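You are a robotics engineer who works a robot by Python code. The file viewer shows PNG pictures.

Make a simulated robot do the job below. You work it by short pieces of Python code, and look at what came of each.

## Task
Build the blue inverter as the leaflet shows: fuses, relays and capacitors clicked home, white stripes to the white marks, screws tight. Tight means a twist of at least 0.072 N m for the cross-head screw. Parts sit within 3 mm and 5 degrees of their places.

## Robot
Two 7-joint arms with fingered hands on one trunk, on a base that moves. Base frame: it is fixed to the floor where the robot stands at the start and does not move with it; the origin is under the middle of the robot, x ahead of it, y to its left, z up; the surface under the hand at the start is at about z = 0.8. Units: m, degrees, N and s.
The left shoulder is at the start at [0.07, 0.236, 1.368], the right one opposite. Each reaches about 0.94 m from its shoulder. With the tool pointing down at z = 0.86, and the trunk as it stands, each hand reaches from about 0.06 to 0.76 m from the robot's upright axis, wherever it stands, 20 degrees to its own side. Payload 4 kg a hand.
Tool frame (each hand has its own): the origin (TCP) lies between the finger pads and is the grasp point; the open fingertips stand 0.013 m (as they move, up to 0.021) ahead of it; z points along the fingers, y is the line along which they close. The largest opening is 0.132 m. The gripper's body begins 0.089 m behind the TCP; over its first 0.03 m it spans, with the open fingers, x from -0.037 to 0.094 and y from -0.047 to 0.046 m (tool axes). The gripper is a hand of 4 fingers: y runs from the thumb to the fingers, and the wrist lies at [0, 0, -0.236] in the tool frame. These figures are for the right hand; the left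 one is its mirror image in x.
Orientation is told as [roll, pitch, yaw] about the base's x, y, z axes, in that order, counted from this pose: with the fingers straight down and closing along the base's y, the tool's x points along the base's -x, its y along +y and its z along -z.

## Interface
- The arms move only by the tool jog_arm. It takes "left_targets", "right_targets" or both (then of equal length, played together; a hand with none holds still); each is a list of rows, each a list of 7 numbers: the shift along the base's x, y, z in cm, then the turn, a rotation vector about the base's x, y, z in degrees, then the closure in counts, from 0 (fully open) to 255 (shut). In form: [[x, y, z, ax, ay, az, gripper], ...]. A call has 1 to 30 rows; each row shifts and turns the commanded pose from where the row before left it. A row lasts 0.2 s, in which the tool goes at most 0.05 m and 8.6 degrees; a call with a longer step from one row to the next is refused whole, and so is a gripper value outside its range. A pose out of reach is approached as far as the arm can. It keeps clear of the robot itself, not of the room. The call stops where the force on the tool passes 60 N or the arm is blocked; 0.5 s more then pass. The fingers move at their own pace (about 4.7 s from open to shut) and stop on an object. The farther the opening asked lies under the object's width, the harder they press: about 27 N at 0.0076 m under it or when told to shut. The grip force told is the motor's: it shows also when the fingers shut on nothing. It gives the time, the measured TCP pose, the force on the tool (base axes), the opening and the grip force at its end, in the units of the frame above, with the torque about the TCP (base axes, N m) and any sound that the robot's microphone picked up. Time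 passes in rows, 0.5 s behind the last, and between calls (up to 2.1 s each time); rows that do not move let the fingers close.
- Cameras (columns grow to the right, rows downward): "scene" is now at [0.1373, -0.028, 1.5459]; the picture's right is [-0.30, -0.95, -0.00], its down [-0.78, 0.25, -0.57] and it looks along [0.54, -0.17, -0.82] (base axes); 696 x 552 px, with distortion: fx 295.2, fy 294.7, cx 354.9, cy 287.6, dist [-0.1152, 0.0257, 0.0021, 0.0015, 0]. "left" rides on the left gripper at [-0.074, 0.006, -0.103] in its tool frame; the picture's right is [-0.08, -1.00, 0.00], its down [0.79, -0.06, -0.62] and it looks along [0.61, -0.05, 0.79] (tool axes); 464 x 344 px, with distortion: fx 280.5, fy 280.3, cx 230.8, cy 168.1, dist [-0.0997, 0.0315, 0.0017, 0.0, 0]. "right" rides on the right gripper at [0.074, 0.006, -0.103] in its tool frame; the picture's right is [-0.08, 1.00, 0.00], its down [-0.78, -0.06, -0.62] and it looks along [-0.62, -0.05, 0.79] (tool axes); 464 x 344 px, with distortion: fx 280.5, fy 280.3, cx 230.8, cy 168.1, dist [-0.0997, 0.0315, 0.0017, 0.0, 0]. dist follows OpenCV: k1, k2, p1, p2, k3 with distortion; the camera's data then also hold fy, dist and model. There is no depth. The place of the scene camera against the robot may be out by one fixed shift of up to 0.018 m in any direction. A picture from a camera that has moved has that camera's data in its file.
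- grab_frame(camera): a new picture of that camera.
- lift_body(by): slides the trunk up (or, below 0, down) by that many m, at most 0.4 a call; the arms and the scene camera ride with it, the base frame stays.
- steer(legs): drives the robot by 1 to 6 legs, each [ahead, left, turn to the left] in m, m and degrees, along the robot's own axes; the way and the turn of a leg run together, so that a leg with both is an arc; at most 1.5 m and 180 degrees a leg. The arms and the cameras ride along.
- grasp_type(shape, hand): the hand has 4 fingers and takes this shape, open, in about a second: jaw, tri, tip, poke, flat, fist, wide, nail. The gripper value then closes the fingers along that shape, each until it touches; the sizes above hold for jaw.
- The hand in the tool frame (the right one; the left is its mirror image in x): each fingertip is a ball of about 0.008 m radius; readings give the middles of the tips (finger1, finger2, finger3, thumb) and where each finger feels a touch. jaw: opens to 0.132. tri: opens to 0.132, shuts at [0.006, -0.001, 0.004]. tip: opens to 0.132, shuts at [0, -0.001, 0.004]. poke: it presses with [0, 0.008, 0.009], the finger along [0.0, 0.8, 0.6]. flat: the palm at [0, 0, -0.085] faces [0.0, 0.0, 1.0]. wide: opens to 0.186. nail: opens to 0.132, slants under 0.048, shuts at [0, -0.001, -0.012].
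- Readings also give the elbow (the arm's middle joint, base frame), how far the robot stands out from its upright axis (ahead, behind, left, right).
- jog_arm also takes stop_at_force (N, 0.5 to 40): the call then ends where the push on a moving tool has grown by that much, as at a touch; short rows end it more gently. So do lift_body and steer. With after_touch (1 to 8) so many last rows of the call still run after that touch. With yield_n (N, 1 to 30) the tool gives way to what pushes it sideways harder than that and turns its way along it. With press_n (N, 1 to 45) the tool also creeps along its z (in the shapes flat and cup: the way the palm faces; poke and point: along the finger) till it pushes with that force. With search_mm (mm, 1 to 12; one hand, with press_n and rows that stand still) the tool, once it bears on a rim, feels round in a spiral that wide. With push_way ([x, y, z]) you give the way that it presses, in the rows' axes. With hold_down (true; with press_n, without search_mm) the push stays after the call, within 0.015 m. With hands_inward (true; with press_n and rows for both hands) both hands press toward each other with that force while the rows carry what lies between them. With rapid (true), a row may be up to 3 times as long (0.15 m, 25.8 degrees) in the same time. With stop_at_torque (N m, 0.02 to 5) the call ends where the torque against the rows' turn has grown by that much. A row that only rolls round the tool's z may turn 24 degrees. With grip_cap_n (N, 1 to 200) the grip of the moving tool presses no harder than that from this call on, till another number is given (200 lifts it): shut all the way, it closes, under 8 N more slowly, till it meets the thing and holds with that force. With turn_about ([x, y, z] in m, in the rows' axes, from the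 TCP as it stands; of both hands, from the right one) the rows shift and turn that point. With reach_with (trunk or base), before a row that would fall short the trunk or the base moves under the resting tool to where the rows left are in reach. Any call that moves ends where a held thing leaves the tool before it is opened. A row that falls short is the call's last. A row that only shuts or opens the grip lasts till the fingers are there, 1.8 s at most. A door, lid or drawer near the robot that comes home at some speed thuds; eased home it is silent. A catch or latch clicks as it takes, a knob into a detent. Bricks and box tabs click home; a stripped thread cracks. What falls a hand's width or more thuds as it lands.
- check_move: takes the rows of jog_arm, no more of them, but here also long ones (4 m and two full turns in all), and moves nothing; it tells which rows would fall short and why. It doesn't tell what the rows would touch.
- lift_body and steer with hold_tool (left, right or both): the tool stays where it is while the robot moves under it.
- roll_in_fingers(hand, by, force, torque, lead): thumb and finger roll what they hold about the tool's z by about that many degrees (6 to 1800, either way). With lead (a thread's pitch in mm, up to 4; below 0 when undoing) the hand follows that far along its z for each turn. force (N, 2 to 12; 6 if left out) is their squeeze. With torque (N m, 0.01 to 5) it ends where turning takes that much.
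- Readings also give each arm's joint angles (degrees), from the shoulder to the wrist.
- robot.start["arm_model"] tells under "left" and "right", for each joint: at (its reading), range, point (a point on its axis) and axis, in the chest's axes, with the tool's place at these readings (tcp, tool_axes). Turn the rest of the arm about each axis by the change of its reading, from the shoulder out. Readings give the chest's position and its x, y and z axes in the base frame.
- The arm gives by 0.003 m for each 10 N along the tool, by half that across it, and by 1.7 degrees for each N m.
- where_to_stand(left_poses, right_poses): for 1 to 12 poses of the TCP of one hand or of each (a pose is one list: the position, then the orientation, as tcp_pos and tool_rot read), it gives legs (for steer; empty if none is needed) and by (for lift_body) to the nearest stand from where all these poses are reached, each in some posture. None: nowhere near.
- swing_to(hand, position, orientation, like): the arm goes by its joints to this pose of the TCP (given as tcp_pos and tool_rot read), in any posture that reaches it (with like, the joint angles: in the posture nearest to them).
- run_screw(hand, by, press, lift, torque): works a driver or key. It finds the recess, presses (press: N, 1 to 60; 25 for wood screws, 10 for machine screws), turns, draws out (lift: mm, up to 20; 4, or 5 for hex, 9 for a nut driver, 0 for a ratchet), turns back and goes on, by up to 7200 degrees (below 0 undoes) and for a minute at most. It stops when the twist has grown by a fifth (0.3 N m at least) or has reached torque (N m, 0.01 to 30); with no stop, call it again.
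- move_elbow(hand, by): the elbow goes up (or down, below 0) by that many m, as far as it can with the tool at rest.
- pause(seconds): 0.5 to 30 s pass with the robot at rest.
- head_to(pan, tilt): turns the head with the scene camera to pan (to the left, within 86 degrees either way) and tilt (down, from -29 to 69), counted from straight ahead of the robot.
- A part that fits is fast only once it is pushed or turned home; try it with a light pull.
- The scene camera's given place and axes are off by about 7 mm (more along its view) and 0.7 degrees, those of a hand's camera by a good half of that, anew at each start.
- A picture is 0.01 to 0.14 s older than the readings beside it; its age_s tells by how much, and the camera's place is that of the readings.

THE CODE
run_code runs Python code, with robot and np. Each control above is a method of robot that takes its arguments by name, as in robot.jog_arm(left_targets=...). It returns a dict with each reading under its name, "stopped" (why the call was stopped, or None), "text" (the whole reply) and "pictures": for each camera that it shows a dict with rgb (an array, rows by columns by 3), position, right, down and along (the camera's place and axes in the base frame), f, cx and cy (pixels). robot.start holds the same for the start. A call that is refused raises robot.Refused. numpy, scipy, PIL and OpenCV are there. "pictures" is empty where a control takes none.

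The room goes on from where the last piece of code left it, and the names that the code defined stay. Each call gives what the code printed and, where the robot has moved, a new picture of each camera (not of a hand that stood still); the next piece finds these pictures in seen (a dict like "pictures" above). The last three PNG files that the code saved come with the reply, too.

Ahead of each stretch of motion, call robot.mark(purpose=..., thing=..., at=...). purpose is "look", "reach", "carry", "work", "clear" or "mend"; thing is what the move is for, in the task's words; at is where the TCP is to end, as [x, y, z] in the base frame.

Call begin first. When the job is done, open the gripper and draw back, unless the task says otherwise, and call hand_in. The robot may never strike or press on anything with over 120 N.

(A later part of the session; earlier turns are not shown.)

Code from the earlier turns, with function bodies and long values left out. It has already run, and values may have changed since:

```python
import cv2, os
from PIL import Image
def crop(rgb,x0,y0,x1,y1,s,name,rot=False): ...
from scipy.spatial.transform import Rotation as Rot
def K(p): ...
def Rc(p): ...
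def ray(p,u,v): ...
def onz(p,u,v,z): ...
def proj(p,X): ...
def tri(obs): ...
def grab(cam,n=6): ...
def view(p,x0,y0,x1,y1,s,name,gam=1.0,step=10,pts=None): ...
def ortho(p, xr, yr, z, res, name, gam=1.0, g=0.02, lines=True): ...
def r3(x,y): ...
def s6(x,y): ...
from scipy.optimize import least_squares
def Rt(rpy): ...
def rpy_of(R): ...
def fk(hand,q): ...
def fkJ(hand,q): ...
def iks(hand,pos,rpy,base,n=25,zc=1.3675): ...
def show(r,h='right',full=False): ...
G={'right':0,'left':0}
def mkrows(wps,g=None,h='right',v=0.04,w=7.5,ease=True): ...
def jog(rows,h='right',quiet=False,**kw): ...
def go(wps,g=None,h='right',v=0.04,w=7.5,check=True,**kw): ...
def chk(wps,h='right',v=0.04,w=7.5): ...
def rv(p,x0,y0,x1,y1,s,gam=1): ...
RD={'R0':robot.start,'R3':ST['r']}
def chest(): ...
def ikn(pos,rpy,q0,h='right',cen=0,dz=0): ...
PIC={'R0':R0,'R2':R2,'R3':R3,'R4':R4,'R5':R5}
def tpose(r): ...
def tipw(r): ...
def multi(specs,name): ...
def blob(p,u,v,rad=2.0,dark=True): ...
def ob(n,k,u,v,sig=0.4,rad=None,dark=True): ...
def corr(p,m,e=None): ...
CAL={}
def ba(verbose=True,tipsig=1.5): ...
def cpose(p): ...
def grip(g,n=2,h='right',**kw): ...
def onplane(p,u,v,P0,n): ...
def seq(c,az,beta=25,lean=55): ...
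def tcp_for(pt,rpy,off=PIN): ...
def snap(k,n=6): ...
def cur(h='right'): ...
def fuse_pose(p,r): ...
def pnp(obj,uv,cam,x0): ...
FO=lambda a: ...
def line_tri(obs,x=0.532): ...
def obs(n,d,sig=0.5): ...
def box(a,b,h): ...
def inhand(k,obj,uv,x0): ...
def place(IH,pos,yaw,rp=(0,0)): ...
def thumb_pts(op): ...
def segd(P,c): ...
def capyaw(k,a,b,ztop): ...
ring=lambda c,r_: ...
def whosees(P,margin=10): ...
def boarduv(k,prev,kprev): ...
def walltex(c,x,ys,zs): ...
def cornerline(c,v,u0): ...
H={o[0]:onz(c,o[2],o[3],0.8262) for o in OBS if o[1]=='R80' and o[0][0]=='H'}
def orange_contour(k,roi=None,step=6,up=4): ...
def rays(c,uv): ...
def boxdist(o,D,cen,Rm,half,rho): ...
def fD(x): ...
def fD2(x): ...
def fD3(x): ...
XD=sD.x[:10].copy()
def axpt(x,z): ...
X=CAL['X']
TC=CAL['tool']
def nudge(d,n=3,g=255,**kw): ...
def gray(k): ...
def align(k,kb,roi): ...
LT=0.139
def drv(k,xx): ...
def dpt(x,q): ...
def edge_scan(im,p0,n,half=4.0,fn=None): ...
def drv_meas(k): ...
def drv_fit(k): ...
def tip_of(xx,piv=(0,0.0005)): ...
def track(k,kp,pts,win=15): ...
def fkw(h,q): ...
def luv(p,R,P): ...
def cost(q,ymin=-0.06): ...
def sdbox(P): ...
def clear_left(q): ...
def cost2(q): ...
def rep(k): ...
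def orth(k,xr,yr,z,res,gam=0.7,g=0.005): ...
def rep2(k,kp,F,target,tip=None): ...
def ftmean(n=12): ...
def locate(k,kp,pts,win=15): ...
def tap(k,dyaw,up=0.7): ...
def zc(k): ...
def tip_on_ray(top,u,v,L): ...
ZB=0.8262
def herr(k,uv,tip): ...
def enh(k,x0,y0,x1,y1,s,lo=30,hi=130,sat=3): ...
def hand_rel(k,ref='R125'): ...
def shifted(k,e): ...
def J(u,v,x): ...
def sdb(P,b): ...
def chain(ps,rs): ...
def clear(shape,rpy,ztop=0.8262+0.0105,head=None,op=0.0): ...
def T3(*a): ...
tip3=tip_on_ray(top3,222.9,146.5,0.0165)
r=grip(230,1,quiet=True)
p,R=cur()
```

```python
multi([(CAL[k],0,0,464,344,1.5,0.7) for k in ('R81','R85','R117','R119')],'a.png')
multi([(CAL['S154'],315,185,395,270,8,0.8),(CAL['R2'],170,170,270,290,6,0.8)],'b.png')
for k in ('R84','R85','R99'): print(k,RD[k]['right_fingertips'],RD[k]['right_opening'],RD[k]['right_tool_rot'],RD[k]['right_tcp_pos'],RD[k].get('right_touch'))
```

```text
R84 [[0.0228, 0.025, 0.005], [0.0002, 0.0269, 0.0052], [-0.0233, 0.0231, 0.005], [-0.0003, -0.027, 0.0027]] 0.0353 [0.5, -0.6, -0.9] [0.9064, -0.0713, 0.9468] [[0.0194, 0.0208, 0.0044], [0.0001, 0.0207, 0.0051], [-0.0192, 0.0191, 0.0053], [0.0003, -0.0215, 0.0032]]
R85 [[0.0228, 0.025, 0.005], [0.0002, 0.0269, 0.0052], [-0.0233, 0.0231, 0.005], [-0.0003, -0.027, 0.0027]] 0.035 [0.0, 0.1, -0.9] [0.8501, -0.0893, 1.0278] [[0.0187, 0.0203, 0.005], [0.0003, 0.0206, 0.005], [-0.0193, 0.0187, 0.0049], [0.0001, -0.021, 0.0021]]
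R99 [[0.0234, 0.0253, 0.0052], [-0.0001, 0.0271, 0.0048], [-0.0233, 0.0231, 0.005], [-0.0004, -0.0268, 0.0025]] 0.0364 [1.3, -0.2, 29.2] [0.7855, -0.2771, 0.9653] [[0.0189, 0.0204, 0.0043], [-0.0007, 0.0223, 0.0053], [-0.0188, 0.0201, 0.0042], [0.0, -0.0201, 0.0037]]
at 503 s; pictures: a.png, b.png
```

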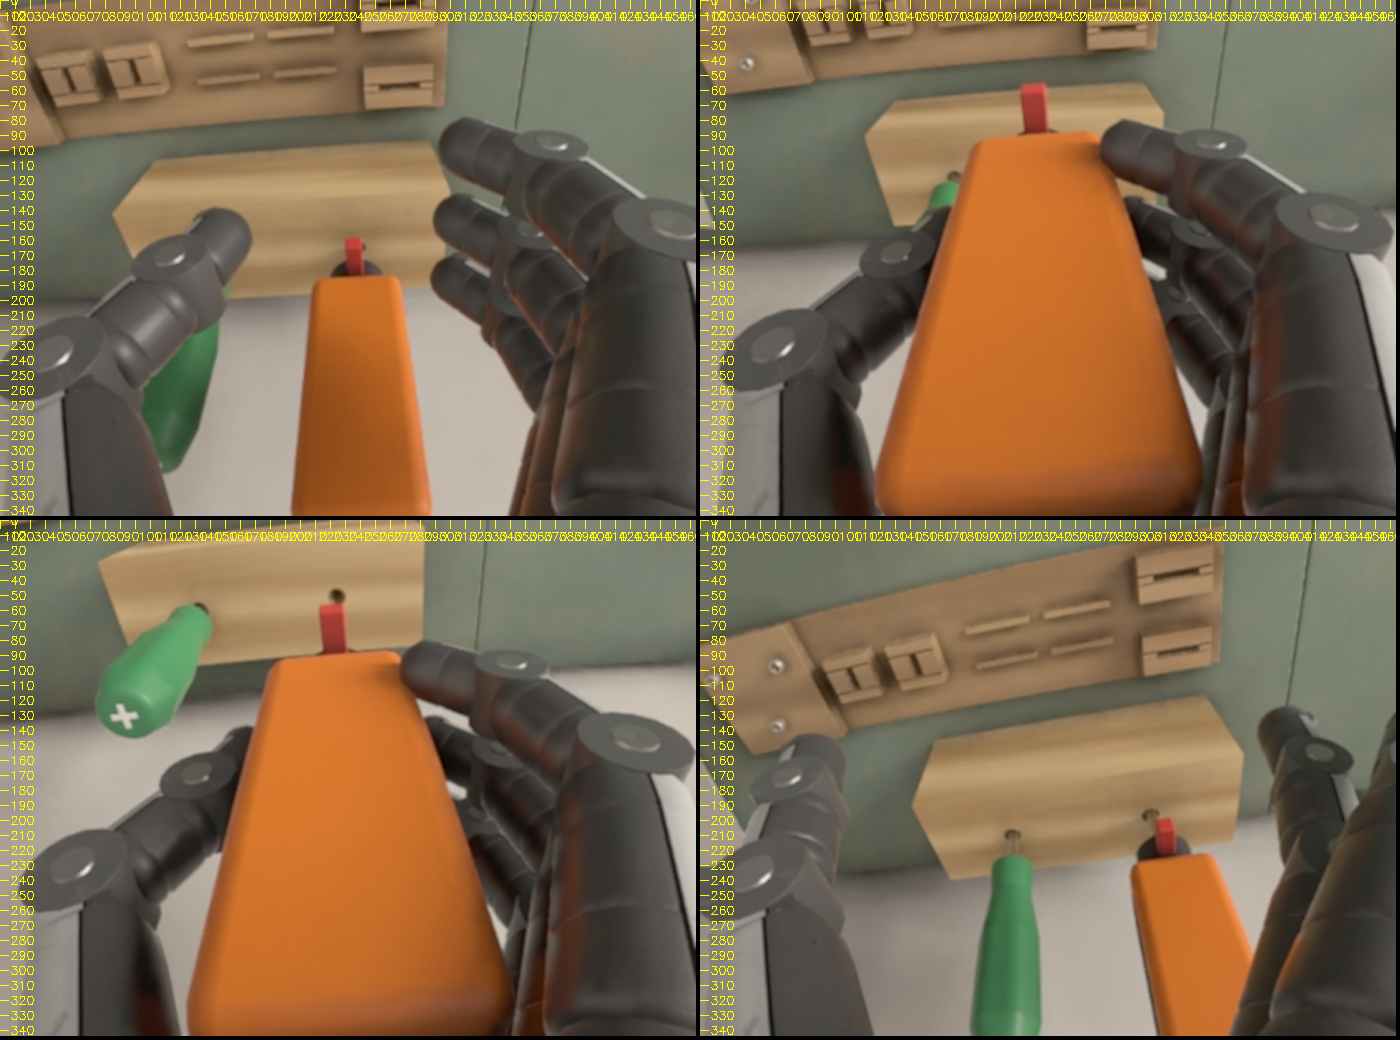

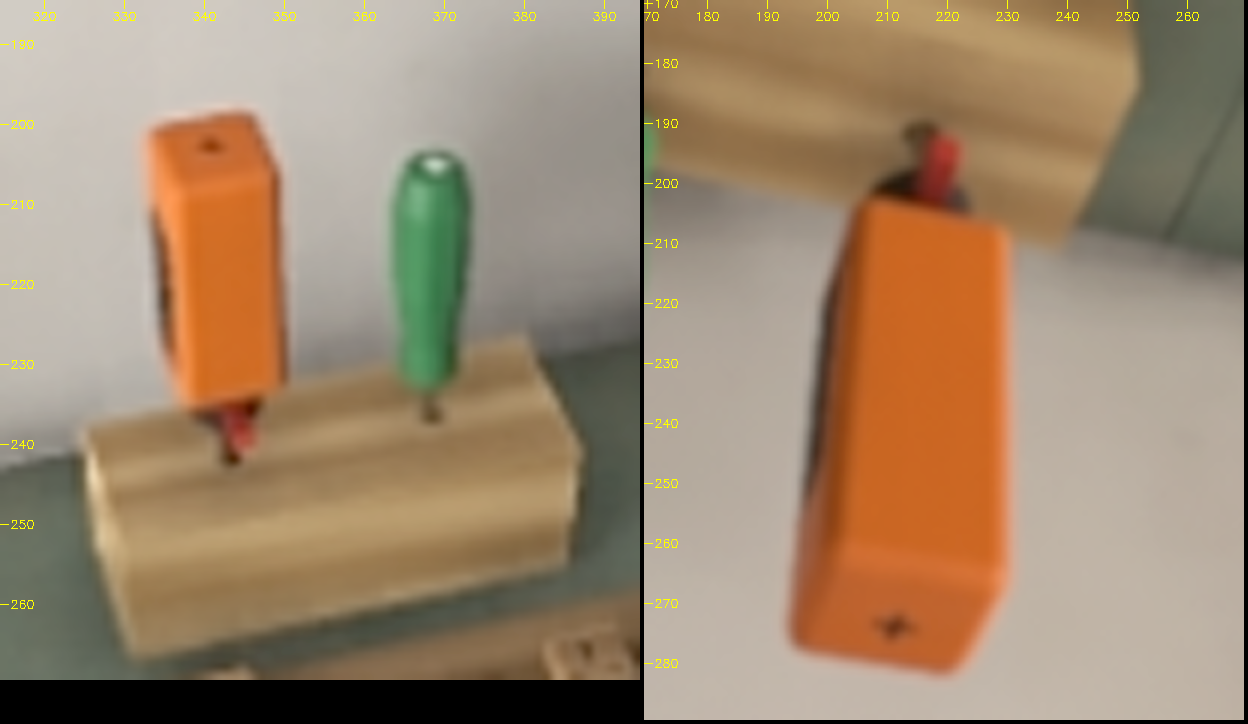

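```python
print(proj(CAL['S154'],[X['dTop']]),blob(PIC['S154'],341,203,1.5),blob(PIC['S80'],341,203,1.5))
robot.mark(purpose='reach',thing='electric screwdriver',at=[0.907,-0.0705,0.9465])
go([((0.66,-0.232,0.94),(-2,-5,-80)),((0.78,-0.13,1.045),(0,0,-88)),((0.862,-0.072,1.062),(0,0,-91))],v=0.04)
r=robot.grasp_type(shape='jaw',hand='right');show(r);G['right']=0
snap('R159');snap('S159')
pts=[X['dTop'],X['dHole'],X['sTop']]
multi([(CAL['R159'],0,0,464,344,2,0.7,pts),(CAL['S159'],290,130,420,280,4,0.8,pts)],'a.png')
```

```text
[[342.1205 202.7106]] (340.94, 202.69) (342.31, 203.19)
time: 505.8 | tcp_pos: [0.8622, -0.0716, 1.0625] | tool_rot: [-0.2, -0.4, -90.7] | force: [-0.1, -0.1, 0.8] | ft_torque: [0.0, -0.02, 0.0] | opening: 0.0123 | grip_force: 0.0 | joint angles: [105.9, 42.1, -120.9, 64.5, -77.0, 19.0, 132.2] | elbow: [0.6035, -0.1946, 1.4257] | right joints allow a turn about the tool's z of: [40.0, -310.0] | chest position: [0.1379, 0.1116, 1.366] | STOP: None
time: 506.7 | tcp_pos: [0.8623, -0.0721, 1.0625] | tool_rot: [-0.1, -0.4, -90.8] | force: [-1.1, -0.3, -0.1] | ft_torque: [-0.01, -0.01, -0.02] | opening: 0.1314 | grip_force: 0.1 | joint angles: [105.9, 42.2, -120.9, 64.6, -76.9, 18.8, 132.3] | elbow: [0.6024, -0.1958, 1.4259] | chest position: [0.1366, 0.1114, 1.3662] | STOP: None
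R159 pose [ 0.8625 -0.0721  1.0623] [ -0.11  -0.36 -90.76] cam-tcp [ 1.3  0.3 -1.5]
at 507 s; pictures: scene, right, a.png
```

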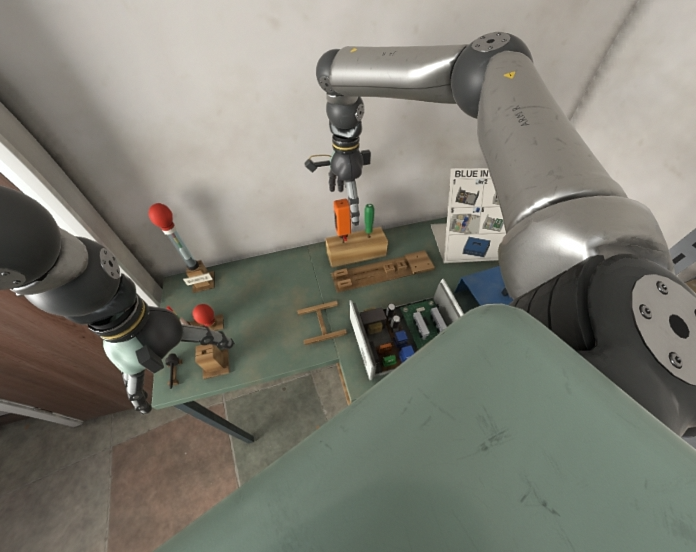

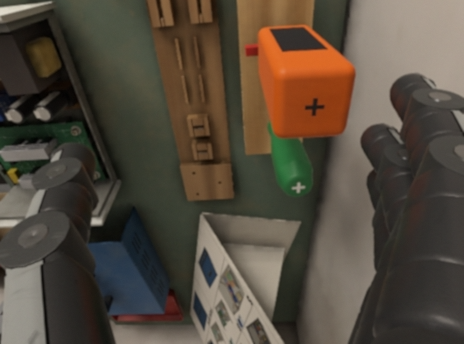

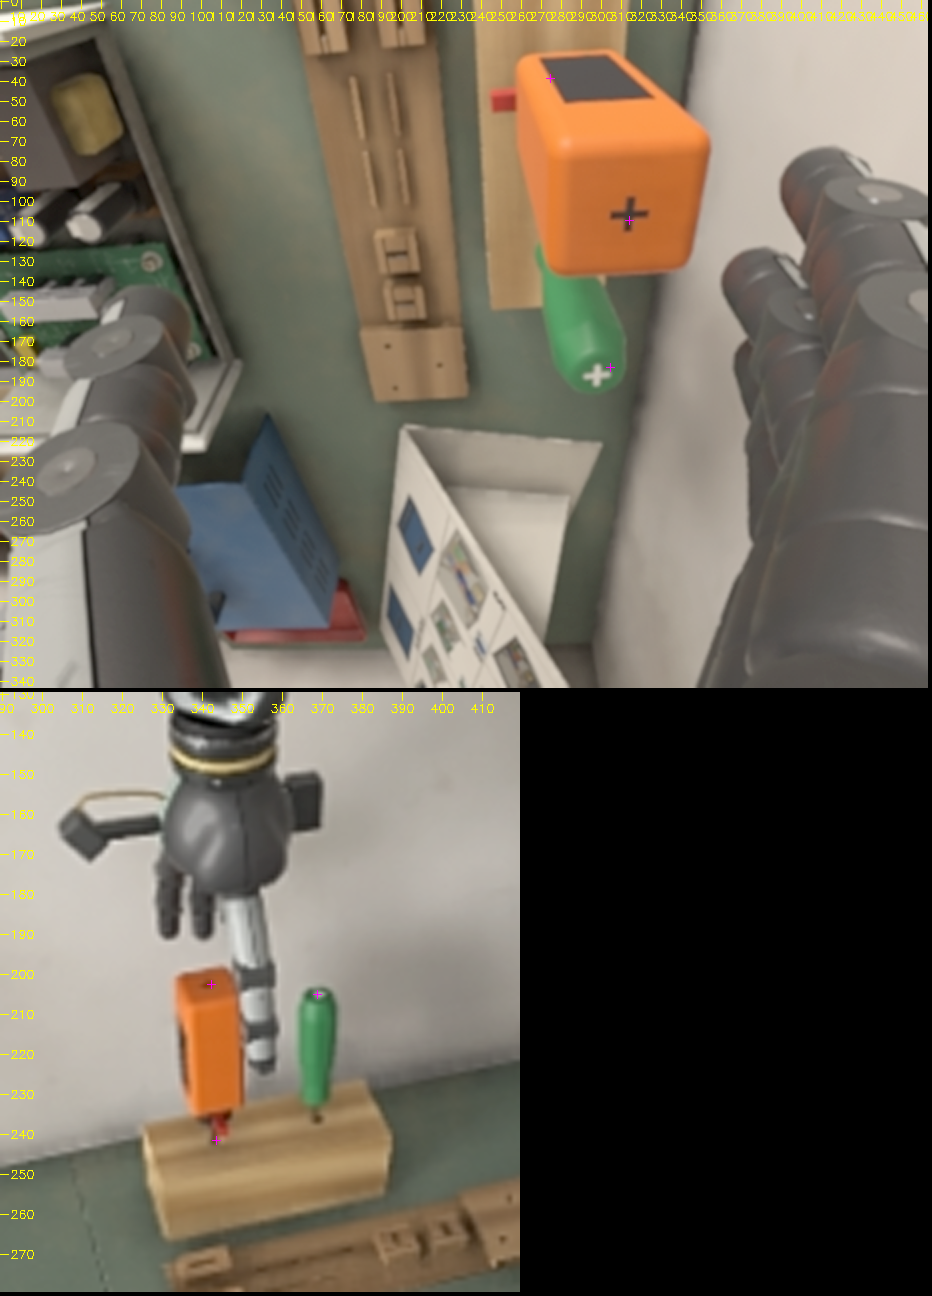

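```python
q=onz(CAL['R159'],313.7,106.3,1.026);print(q, onz(CAL['R159'],282,137,1.024)-onz(CAL['R159'],338,136,1.024))
rp=(0,0,-91)
go([((0.903,-0.070,1.052),rp),((0.908,-0.070,1.02),rp),((0.908,-0.070,0.953),rp)],g=125,v=0.018,stop_at_force=4)
snap('R160');snap('S160')
multi([(CAL['R160'],0,0,464,344,2,0.7,pts),(CAL['S160'],290,130,420,280,4,0.8,pts)],'a.png')
```

```text
[ 0.908 -0.069  1.026] [-0.0323  0.002   0.    ]
time: 513.4 | tcp_pos: [0.9083, -0.0698, 0.9539] | tool_rot: [0.0, 0.2, -91.4] | force: [0.3, -0.6, 0.1] | ft_torque: [0.0, -0.02, -0.01] | opening: 0.068 | grip_force: 0.0 | joint angles: [89.9, 29.0, -126.4, 36.7, -65.9, 28.5, 125.3] | elbow: [0.6235, -0.1145, 1.3503] | right joints allow a turn about the tool's z of: [60.0, -310.0] | chest position: [0.136, 0.112, 1.3656] | STOP: None
R160 pose [ 0.9086 -0.0699  0.9539] [ -0.04   0.19 -91.3 ] cam-tcp [ 1.9 -0.6 -0.1]
at 513 s; pictures: scene, right, a.png
```

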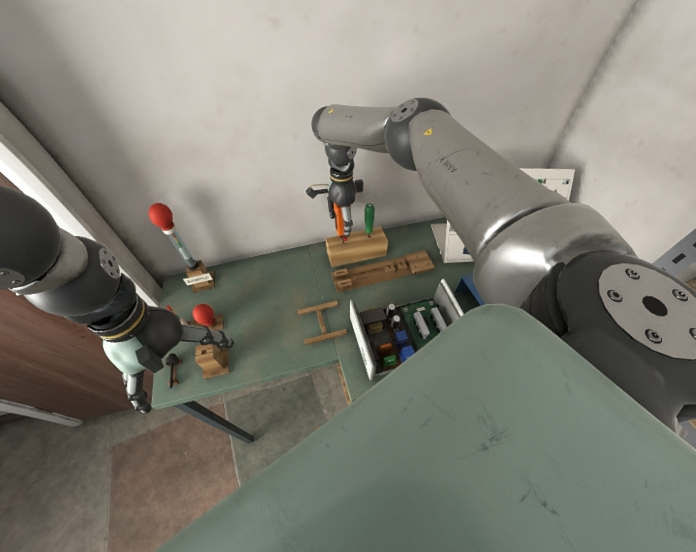

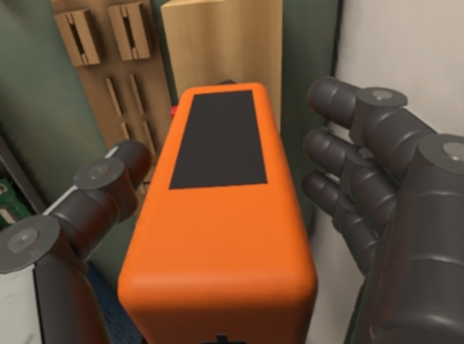

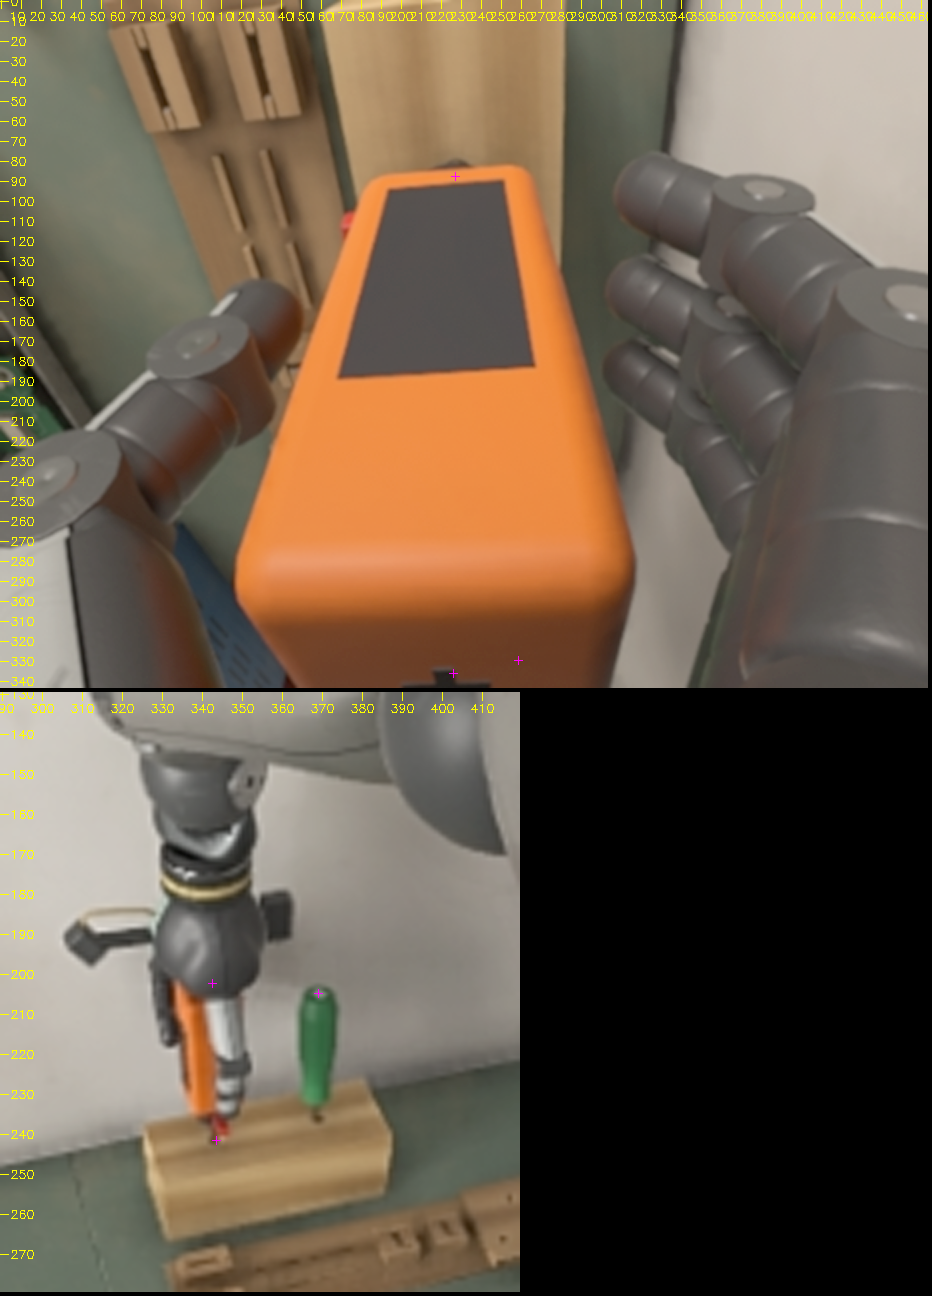

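```python
P,e=T3(('R159',313.7,106.3),('R160',222.3,343.5));print(P,e)
p,R=cpose(PIC['R160']);print(R.T@(P-p))
PAD={}
for n,a,b in (('bl',(269.5,28.5),(193,93.7)),('br',(305,26.5),(251,89.5)),('tl',(282,50.5),(168,188.5)),('tr',(327,48.5),(267,182.5))):
    Q,e=T3(('R159',*a),('R160',*b));PAD[n]=Q;print(n,Q,e)
```

```text
[ 0.9079 -0.0684  1.0275] [[0.6, 0.2], [-1.4, -0.7]]
[ 0.0017 -0.0008 -0.0736]
bl [ 0.8956 -0.0478  0.9337] [[-0.1, -0.2], [0.2, 0.3]]
br [ 0.9215 -0.0476  0.9363] [[-0.4, -0.4], [0.7, 0.6]]
tl [ 0.8956 -0.0474  0.997 ] [[0.2, 0.2], [-0.5, -0.4]]
tr [ 0.9214 -0.0481  0.9967] [[0.5, 0.2], [-1.1, -0.5]]
at 513 s; pictures: none, as the robot has not moved
```

```python
nudge([0,0.001,-0.0072],2,g=150,stop_at_force=4)
r=grip(255,2,grip_cap_n=200);print(r['right_fingertips'])
snap('R161');snap('S161')
multi([(CAL['R161'],0,0,464,344,2,0.7,pts),(CAL['S161'],290,130,420,280,4,0.8,pts)],'a.png')
```

```text
time: 514.3 | tcp_pos: [0.9083, -0.0686, 0.9461] | tool_rot: [-0.1, 0.2, -91.3] | force: [0.6, -0.2, 0.2] | ft_torque: [-0.01, 0.0, -0.01] | opening: 0.0565 | grip_force: 0.2 | joint angles: [89.1, 28.5, -126.4, 35.8, -65.4, 28.7, 125.3] | elbow: [0.6238, -0.1131, 1.3409] | right joints allow a turn about the tool's z of: [60.0, -310.0] | chest position: [0.1361, 0.1121, 1.3656] | STOP: None
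time: 516.2 | tcp_pos: [0.9081, -0.0687, 0.9455] | tool_rot: [0.0, 0.2, -91.4] | force: [0.3, 0.1, -0.4] | mean force: [0.23, 0.05, 0.16] | ft_torque: [0.0, -0.06, 0.05] | opening: 0.0344 | grip_force: 27.1 | touch: [[0.0186, 0.0191, 0.0043], [0.0004, 0.0209, 0.0057], [-0.0192, 0.0206, 0.0049], [-0.0003, -0.0214, 0.0028]] | joint angles: [89.0, 28.6, -126.3, 36.0, -65.3, 28.5, 125.4] | elbow: [0.6239, -0.1118, 1.3396] | right joints allow a turn about the tool's z of: [60.0, -310.0] | chest position: [0.1362, 0.112, 1.3656] | STOP: None
[[0.0223, 0.0234, 0.0051], [0.0004, 0.0256, 0.0065], [-0.0224, 0.025, 0.0052], [-0.0002, -0.0267, 0.0025]]
R161 pose [ 0.9084 -0.0687  0.9456] [ -0.07   0.18 -91.32] cam-tcp [2.  0.2 0.6]
at 516 s; pictures: scene, right, a.png
```

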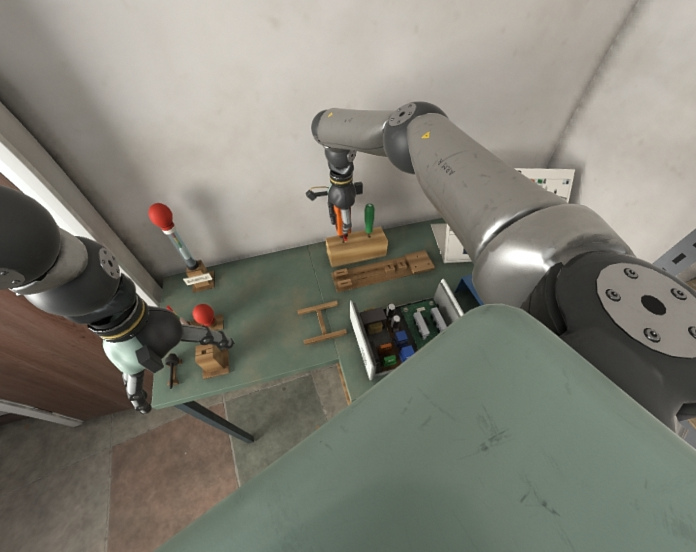

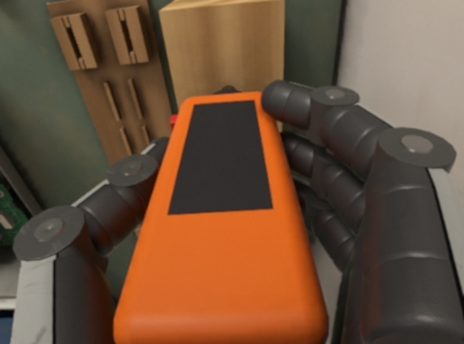

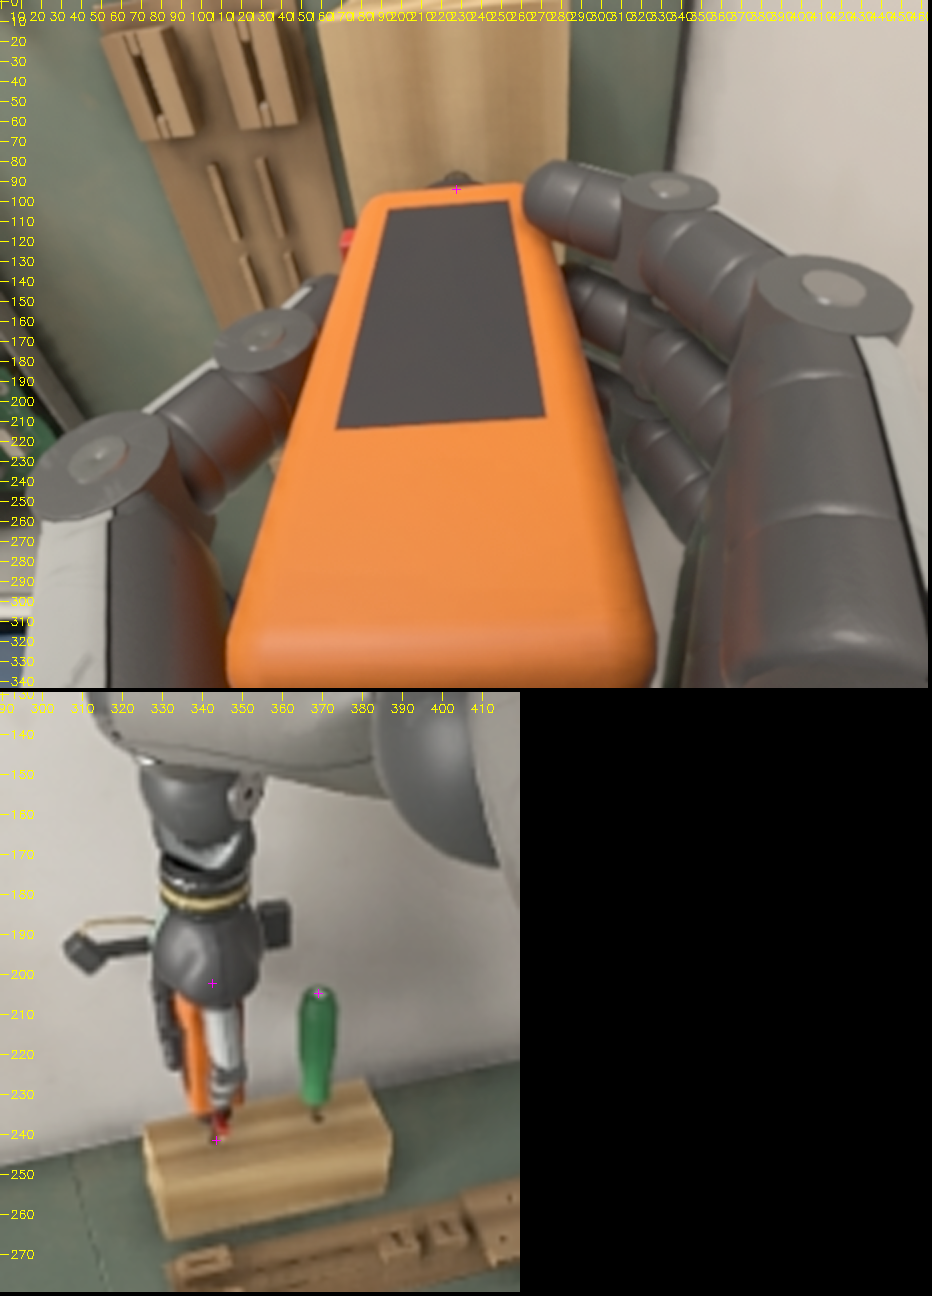

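```python
TIP=np.array([0,-0.0035,0.138]);ZH=ZB+0.0093
rp=(1.4,0,-62)
SC={k:H['H'+k]+[-0.0004,-0.0002,0.0093] for k in('FL','FR','NL')}
tg=tcp_for(SC['FL']+[0,0,0.016],rp,off=TIP);print(tg)
p,R=cur();DRV0=(p.copy(),R.copy())
chk([(p+[0,0,0.085],None),(tg+[0,0,0.04],rp),(tg,rp),(tcp_for(SC['FR'],rp,off=TIP),rp),(tcp_for(SC['NL']+[0,0,0.045],rp,off=TIP),rp),(tcp_for(SC['NL'],rp,off=TIP),rp)])
robot.mark(purpose='carry',thing='electric screwdriver',at=[float(v) for v in tg.round(3)])
go([(p+[0,0,0.04],None),(p+[0,0,0.078],None),(p+[-0.03,-0.008,0.10],(0,0,-88)),(tg+[0.05,0.012,0.05],rp),(tg+[0,0,0.015],rp),(tg,rp)],v=0.028,w=6)
snap('R162',10);snap('S162',10)
p,R=cpose(PIC['R162']);pts=[p+R@TIP,SC['FL']];u,v=proj(CAL['S162'],pts)[0].astype(int)
multi([(CAL['R162'],0,0,464,344,2,0.7,pts),(CAL['R162'],200,25,260,100,8,0.7,pts),(CAL['S162'],u-30,v-40,u+30,v+25,10,0.7,pts)],'a.png')
```

```text
[ 0.6368 -0.1745  0.9895]
23 right hand would fall short: row 21 (row 21: joint 4, 5 at its end (1 is at the shoulder); short by 0.019 m and 0.0 degrees; another posture of the arm reaches the last pose; with reach_with the robot looks for a place from which the rows are in reach)
right fingertips at the last pose, as now bent (base frame): [[0.51, -0.139, 0.97], [0.523, -0.157, 0.969], [0.533, -0.178, 0.97], [0.477, -0.182, 0.97]]
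time: 520.4 | tcp_pos: [0.6361, -0.1737, 0.9904] | tool_rot: [1.3, 0.0, -61.9] | force: [-0.3, 0.6, -2.7] | ft_torque: [0.01, 0.01, 0.0] | opening: 0.0343 | grip_force: 26.9 | touch: [[0.0194, 0.0185, 0.0058], [0.0003, 0.0209, 0.006], [-0.0201, 0.0205, 0.0042], [-0.0004, -0.0212, 0.0026]] | joint angles: [110.5, 85.1, -123.6, 120.3, -76.3, -5.9, 116.0] | elbow: [0.4493, -0.3894, 1.369] | right joints allow a turn about the tool's z of: [50.0, -280.0] | chest position: [0.1356, 0.1105, 1.3661] | STOP: None
R162 pose [ 0.6362 -0.1739  0.9904] [  1.35   0.05 -61.91] cam-tcp [ 0.4 -1.6  0.3]
at 520 s; pictures: scene, right, a.png
```

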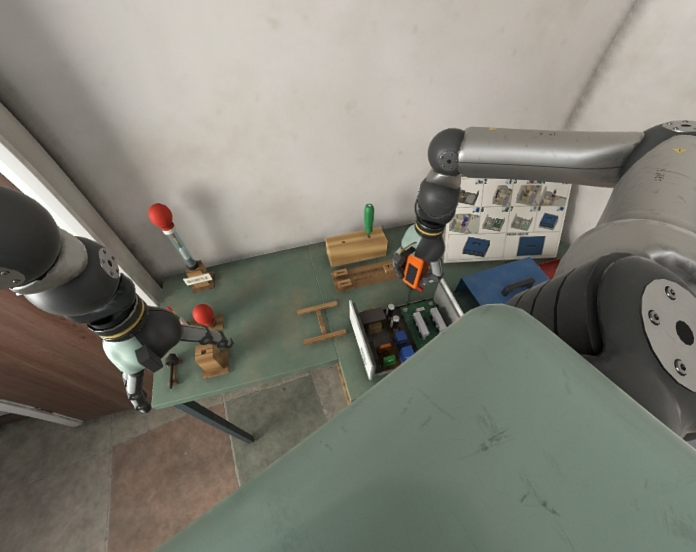

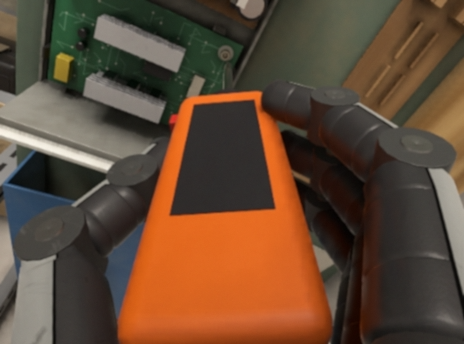

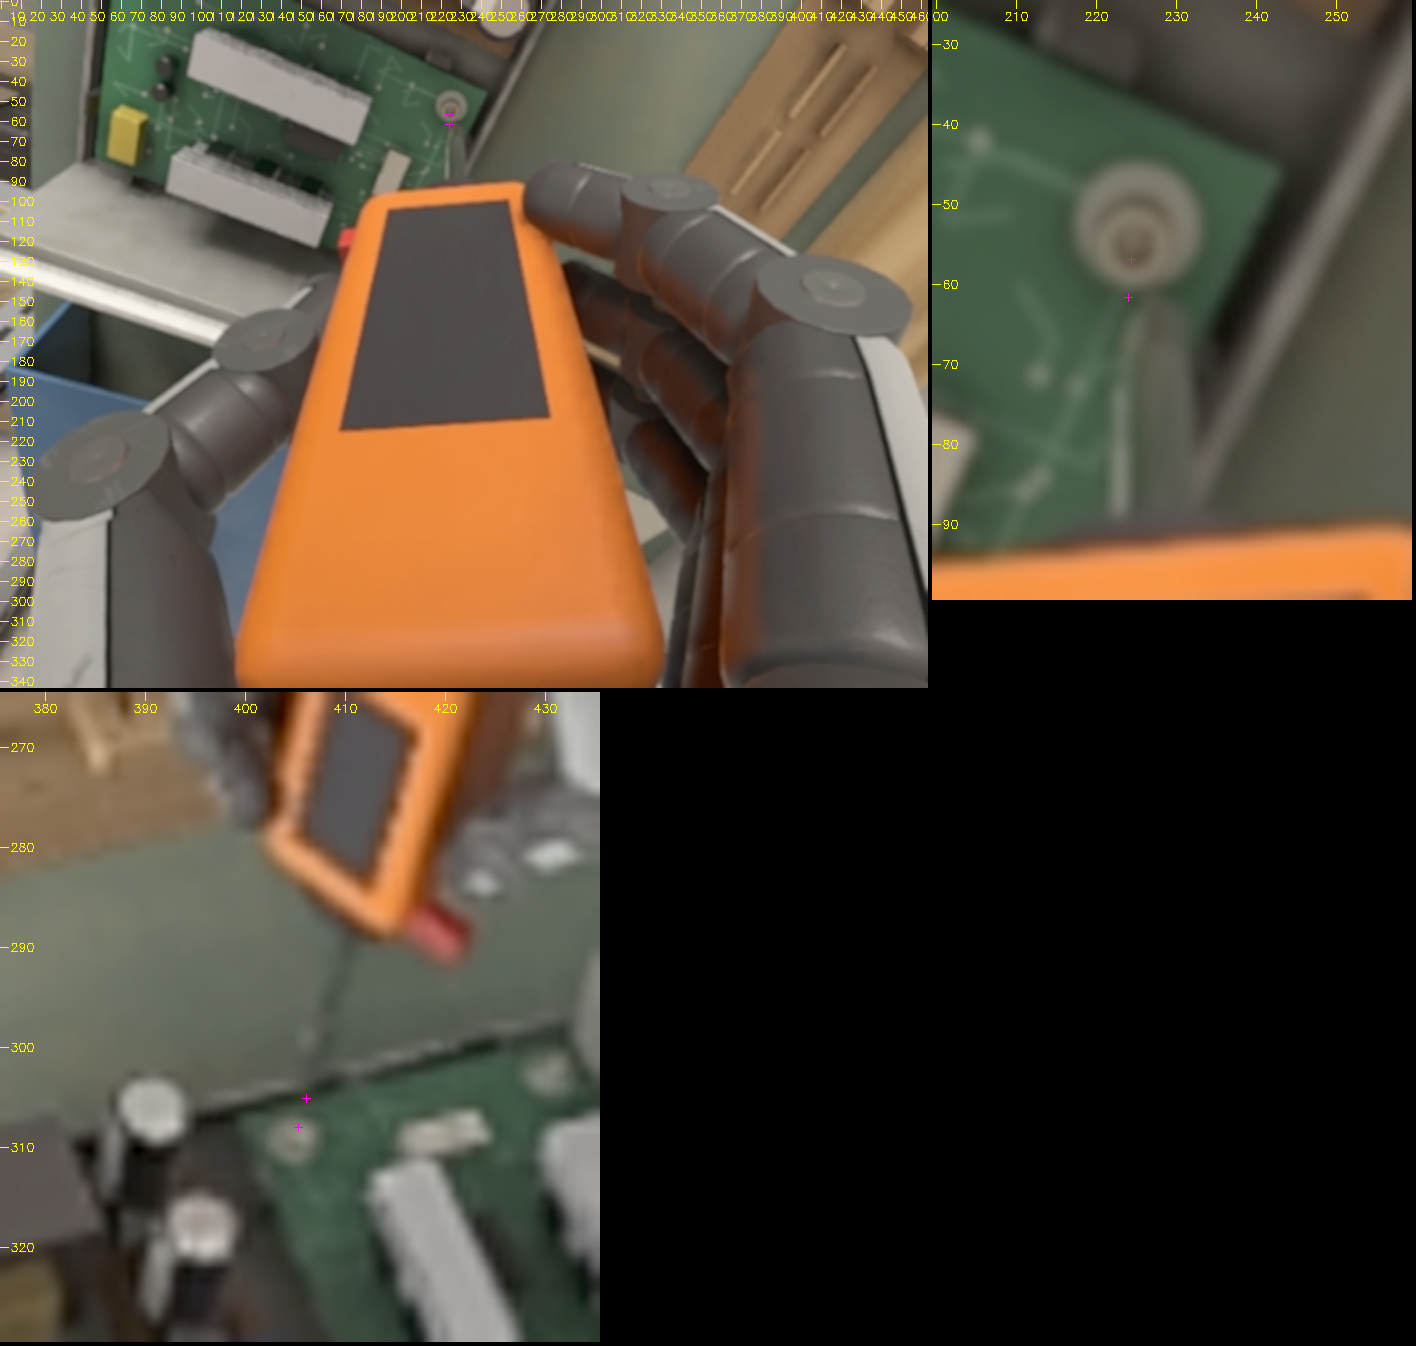

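```python
snap('R162',20)
g=PIC['R162']['rgb'].astype(float)
a=enh('R162',205,40,250,95,14,30,110,2.5)
c=g[40:95,205:250];c=(c[...,0]-c[...,1]);c=cv2.resize(c,None,fx=14,fy=14,interpolation=cv2.INTER_CUBIC);c=np.clip((c+28)/32*255,0,255).astype(np.uint8)
Image.fromarray(np.hstack([a,np.dstack([c]*3)])).save('a.png')
def padc(k,init):
    g=PIC[k]['rgb'][...,0].astype(np.float32);init=np.array(init,float);L=[]
    for i in range(4):
        a,b=init[i],init[(i+1)%4];t=(b-a)/np.linalg.norm(b-a);n=np.array([-t[1],t[0]]);E=[]
        for s in np.linspace(.1,.9,25):
            q=a+(b-a)*s;o=np.linspace(-6,6,61);xy=(q+o[:,None]*n).astype(np.float32);pr=cv2.remap(g,xy[None,:,0],xy[None,:,1],cv2.INTER_LINEAR)[0];w=np.abs(np.gradient(pr))**3;E.append(q+n*(w@o)/w.sum())
        D=rays(TC,np.array(E));L.append(np.linalg.svd(D)[2][-1])
    C=[np.cross(L[i-1],L[i]) for i in range(4)];C=[c*np.sign(c[2])/np.linalg.norm(c) for c in C]
    return proj(TC,np.array(TC['position'])+0.1*np.array(C))
i161=[(193,104),(253,99.5),(272,207),(167,213.5)]
pc161=padc('R161',i161);pc162=padc('R162',[(193,104),(253,99.5),(274,207),(169,214.5)]);pc160=padc('R160',[(193,93.7),(251,89.5),(267,182.5),(168,188.5)]);print(pc160,pc161,pc162)
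print(XD,LT)
```

```text
R162 pose [ 0.6362 -0.1739  0.9904] [  1.35   0.05 -61.91] cam-tcp [ 0.4 -1.6  0.3]
[[193.7512  93.8071]
 [251.2926  88.9824]
 [267.1886 183.1316]
 [168.0152 189.1874]] [[193.7204 103.9893]
 [253.7896  99.4322]
 [272.8655 208.2288]
 [166.8529 214.4622]] [[193.6111 104.0331]
 [253.8067  99.2472]
 [274.8642 208.3701]
 [169.1874 215.2625]]
[ 0.9071 -0.0702  0.9739  0.3669 -0.4374 -0.5828  0.0224  0.0207  0.0531
  0.0064] 0.139
at 520 s; pictures: a.png
```

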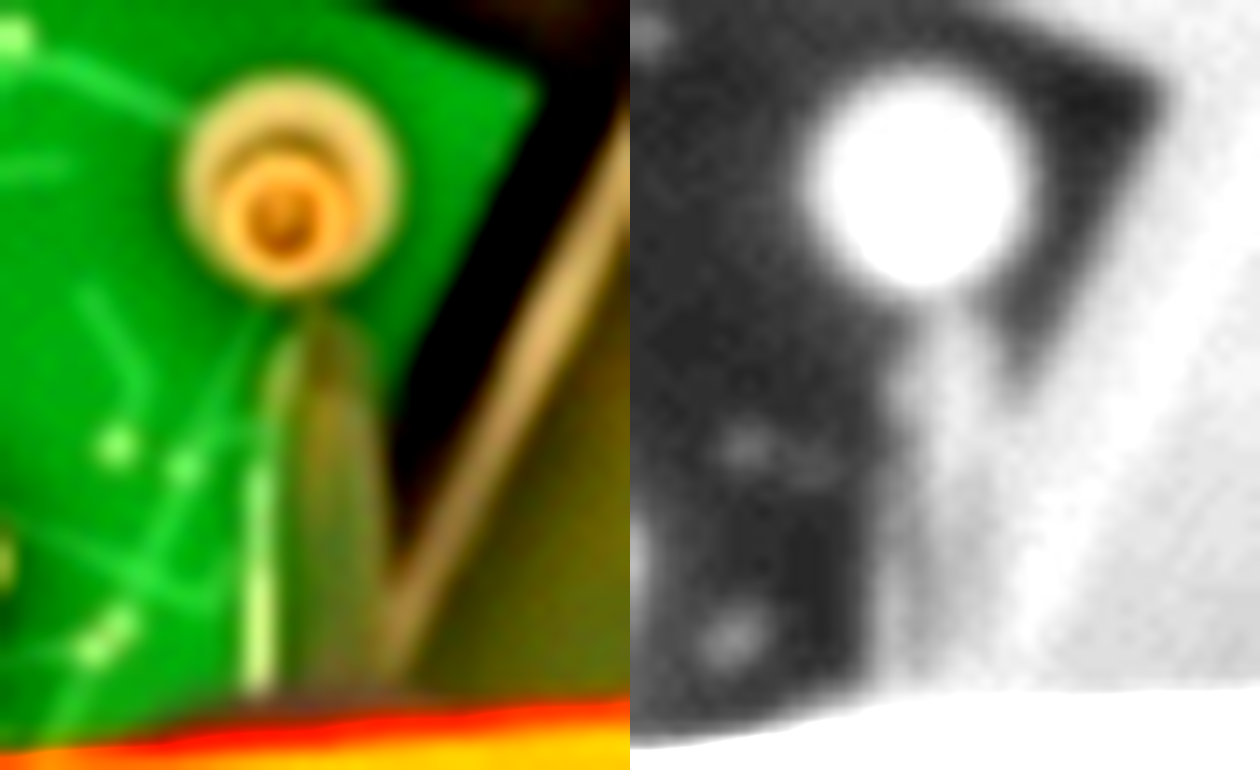

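```python
TIP=onplane(TC,227.0,62.4,[0,0,0.138],[0,0,1]);print('tip',TIP)
p,R=cpose(PIC['R162']);q=onz(CAL['R162'],224.9,55.9,ZH);print(q,onz(CAL['R162'],225.1,52.9,ZB),(q-(p+R@TIP))*1000)
# pad fit: body frame origin at pad centre
Wp,Lp=0.0259,0.0618
def padfit(uv):
    M=np.array([[0,-Wp/2,Lp/2],[0,Wp/2,Lp/2],[0,Wp/2,-Lp/2],[0,-Wp/2,-Lp/2]])
    s=least_squares(lambda x:(proj(TC,x[:3]+Rot.from_euler('xyz',x[3:],degrees=True).apply(M))-uv).ravel(),[0.021,0,-0.02,0,0,0],x_scale=[.001]*3+[1]*3);x=s.x
    t=x[:3]+Rot.from_euler('xyz',x[3:],degrees=True).apply([-0.021,0,0.158]);return x,t,np.abs(s.fun).max()
for uv in (pc160,pc161,pc162): print(padfit(uv))
```

```text
tip [-0.0008 -0.0011  0.138 ]
[ 0.6366 -0.1736  0.8355] [ 0.6368 -0.1733  0.8262] [ -1.7287   0.0134 -16.9521]
(array([ 0.0223, -0.0004, -0.0122, -0.1429,  0.4477, -0.3944]), array([0.0025, 0.0001, 0.146 ]), np.float64(0.727510662924459))
(array([ 0.0206,  0.0002, -0.0196, -0.0507,  0.5663, -0.3411]), array([0.0012, 0.0004, 0.1386]), np.float64(0.7773743940948066))
(array([ 0.0205,  0.0004, -0.0195,  0.4394,  0.8489, -0.3378]), array([ 0.0018, -0.0007,  0.1388]), np.float64(0.6972769169003641))
at 520 s; pictures: none, as the robot has not moved
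```

```python
TIP=np.array([-0.0004,-0.0011,0.138])
robot.mark(purpose='work',thing='screw',at=[0.636,-0.174,0.966])
rp=(0.6,0,-62)
tg=tcp_for(q+[0,0,0.003],rp,off=TIP)+(cur()[0]-p)
go([(tg,rp)],v=0.006,stop_at_force=2.5)
def dlook(k,ref):
    snap(k,14);p,R=cpose(PIC[k]);t=p+R@TIP;print('tip',t)
    pts=[t,np.r_[t[:2],ZH]];print(proj(CAL[k],pts).round(1))
    a=enh(k,205,40,250,85,16,30,120,2).copy()
    for u,v in proj(CAL[k],pts): cv2.drawMarker(a,(int((u-205+.5)*16),int((v-40+.5)*16)),(255,0,255),cv2.MARKER_CROSS,11,1)
    Image.fromarray(np.hstack([enh(ref,205,40,250,85,16,30,120,2),a])).save('a.png')
dlook('R163','R162')
```

```text
time: 521.7 | tcp_pos: [0.637, -0.1747, 0.977] | tool_rot: [0.9, -0.2, -61.9] | force: [-0.7, 0.7, -3.1] | ft_torque: [0.01, -0.01, -0.02] | opening: 0.0347 | grip_force: 27.3 | touch: [[0.0196, 0.0195, 0.0049], [-0.0002, 0.0209, 0.0049], [-0.019, 0.0208, 0.005], [-0.0005, -0.021, 0.0029]] | joint angles: [108.4, 83.7, -124.5, 119.2, -74.0, -6.9, 116.0] | elbow: [0.4561, -0.385, 1.3686] | right joints allow a turn about the tool's z of: [50.0, -290.0] | chest position: [0.1355, 0.1104, 1.3661] | STOP: None
R163 pose [ 0.6373 -0.1747  0.977 ] [  0.91  -0.22 -61.89] cam-tcp [ 1.7 -0.1  0.1]
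tip [ 0.6387 -0.175   0.839 ]
[[227.   61.9]
 [227.   60.6]]
at 522 s; pictures: scene, right, a.png
```

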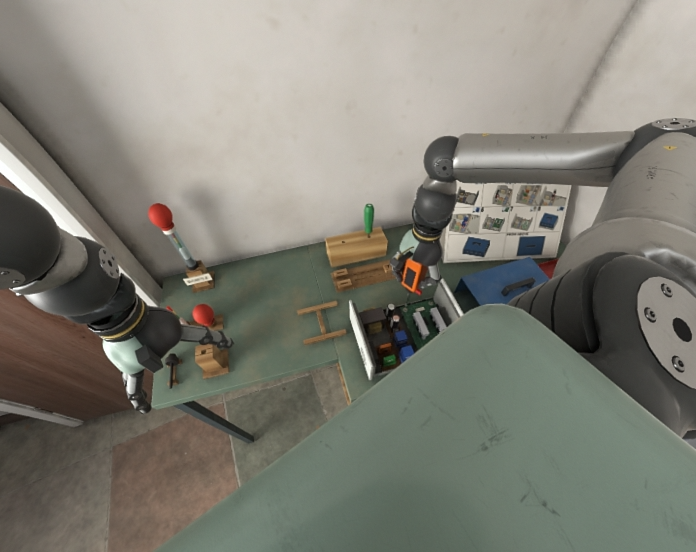

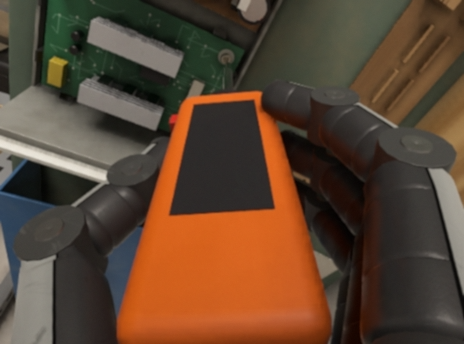

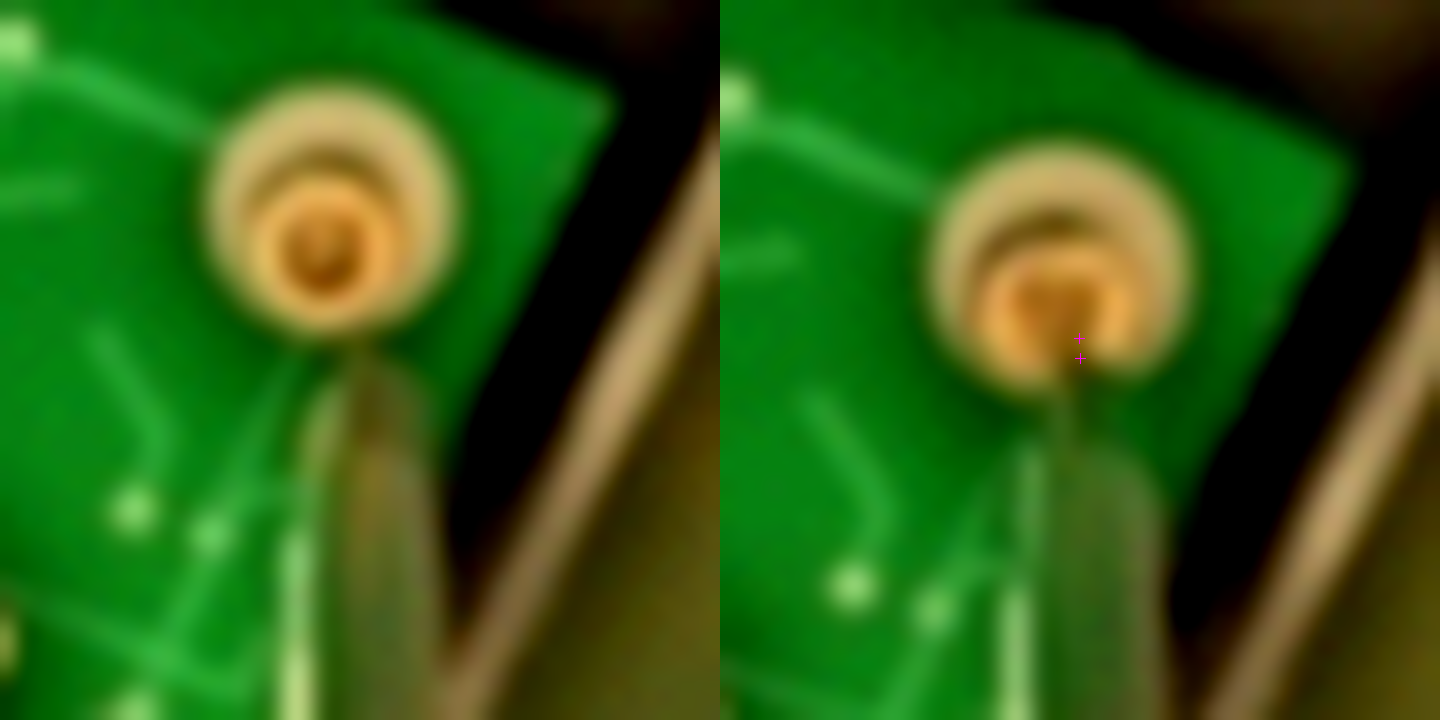

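```python
TIP=onplane(TC,227.0,61.5,[0,0,0.138],[0,0,1])
p,R=cpose(PIC['R163']);d=onz(CAL['R163'],225.6,59.3,ZH)-(p+R@TIP);print(d*1000)
r=jog([[d[0]*60,d[1]*60,-0.08,0,0,0,255],[d[0]*40,d[1]*40,-0.12,0,0,0,255]]+[[0,0,-0.12,0,0,0,255]]*7,stop_at_force=2.5)
dlook('R164','R163')
```

```text
[-1.3676  0.2769 -3.5202]
time: 523.7 | tcp_pos: [0.6341, -0.1741, 0.971] | tool_rot: [1.0, -0.2, -61.9] | force: [-0.3, -0.2, -2.5] | ft_torque: [0.05, 0.05, 0.02] | opening: 0.0347 | grip_force: 27.2 | touch: [[0.0192, 0.0187, 0.0045], [0.0014, 0.0208, 0.0054], [-0.0192, 0.0211, 0.0049], [-0.0002, -0.0212, 0.0038]] | joint angles: [107.4, 83.7, -124.7, 119.0, -72.9, -7.4, 115.7] | elbow: [0.4576, -0.3869, 1.3703] | right joints allow a turn about the tool's z of: [50.0, -290.0] | chest position: [0.1353, 0.1105, 1.3661] | stopped in row 7 (right hand): the force on the tool changed by as much as was asked; the commanded pose now lies on the row's line, as far along as the tool got | STOP: stopped in row 7 (right hand): the force on the tool changed by as much as was asked; the commanded pose now lies on the row's line, as far along as the tool got
R164 pose [ 0.6344 -0.1743  0.9708] [  0.99  -0.19 -61.86] cam-tcp [ 1.7 -1.1 -1.1]
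tip [ 0.6357 -0.1741  0.8328]
[[227.   61.5]
 [227.   62.5]]
at 524 s; pictures: scene, right, a.png
```

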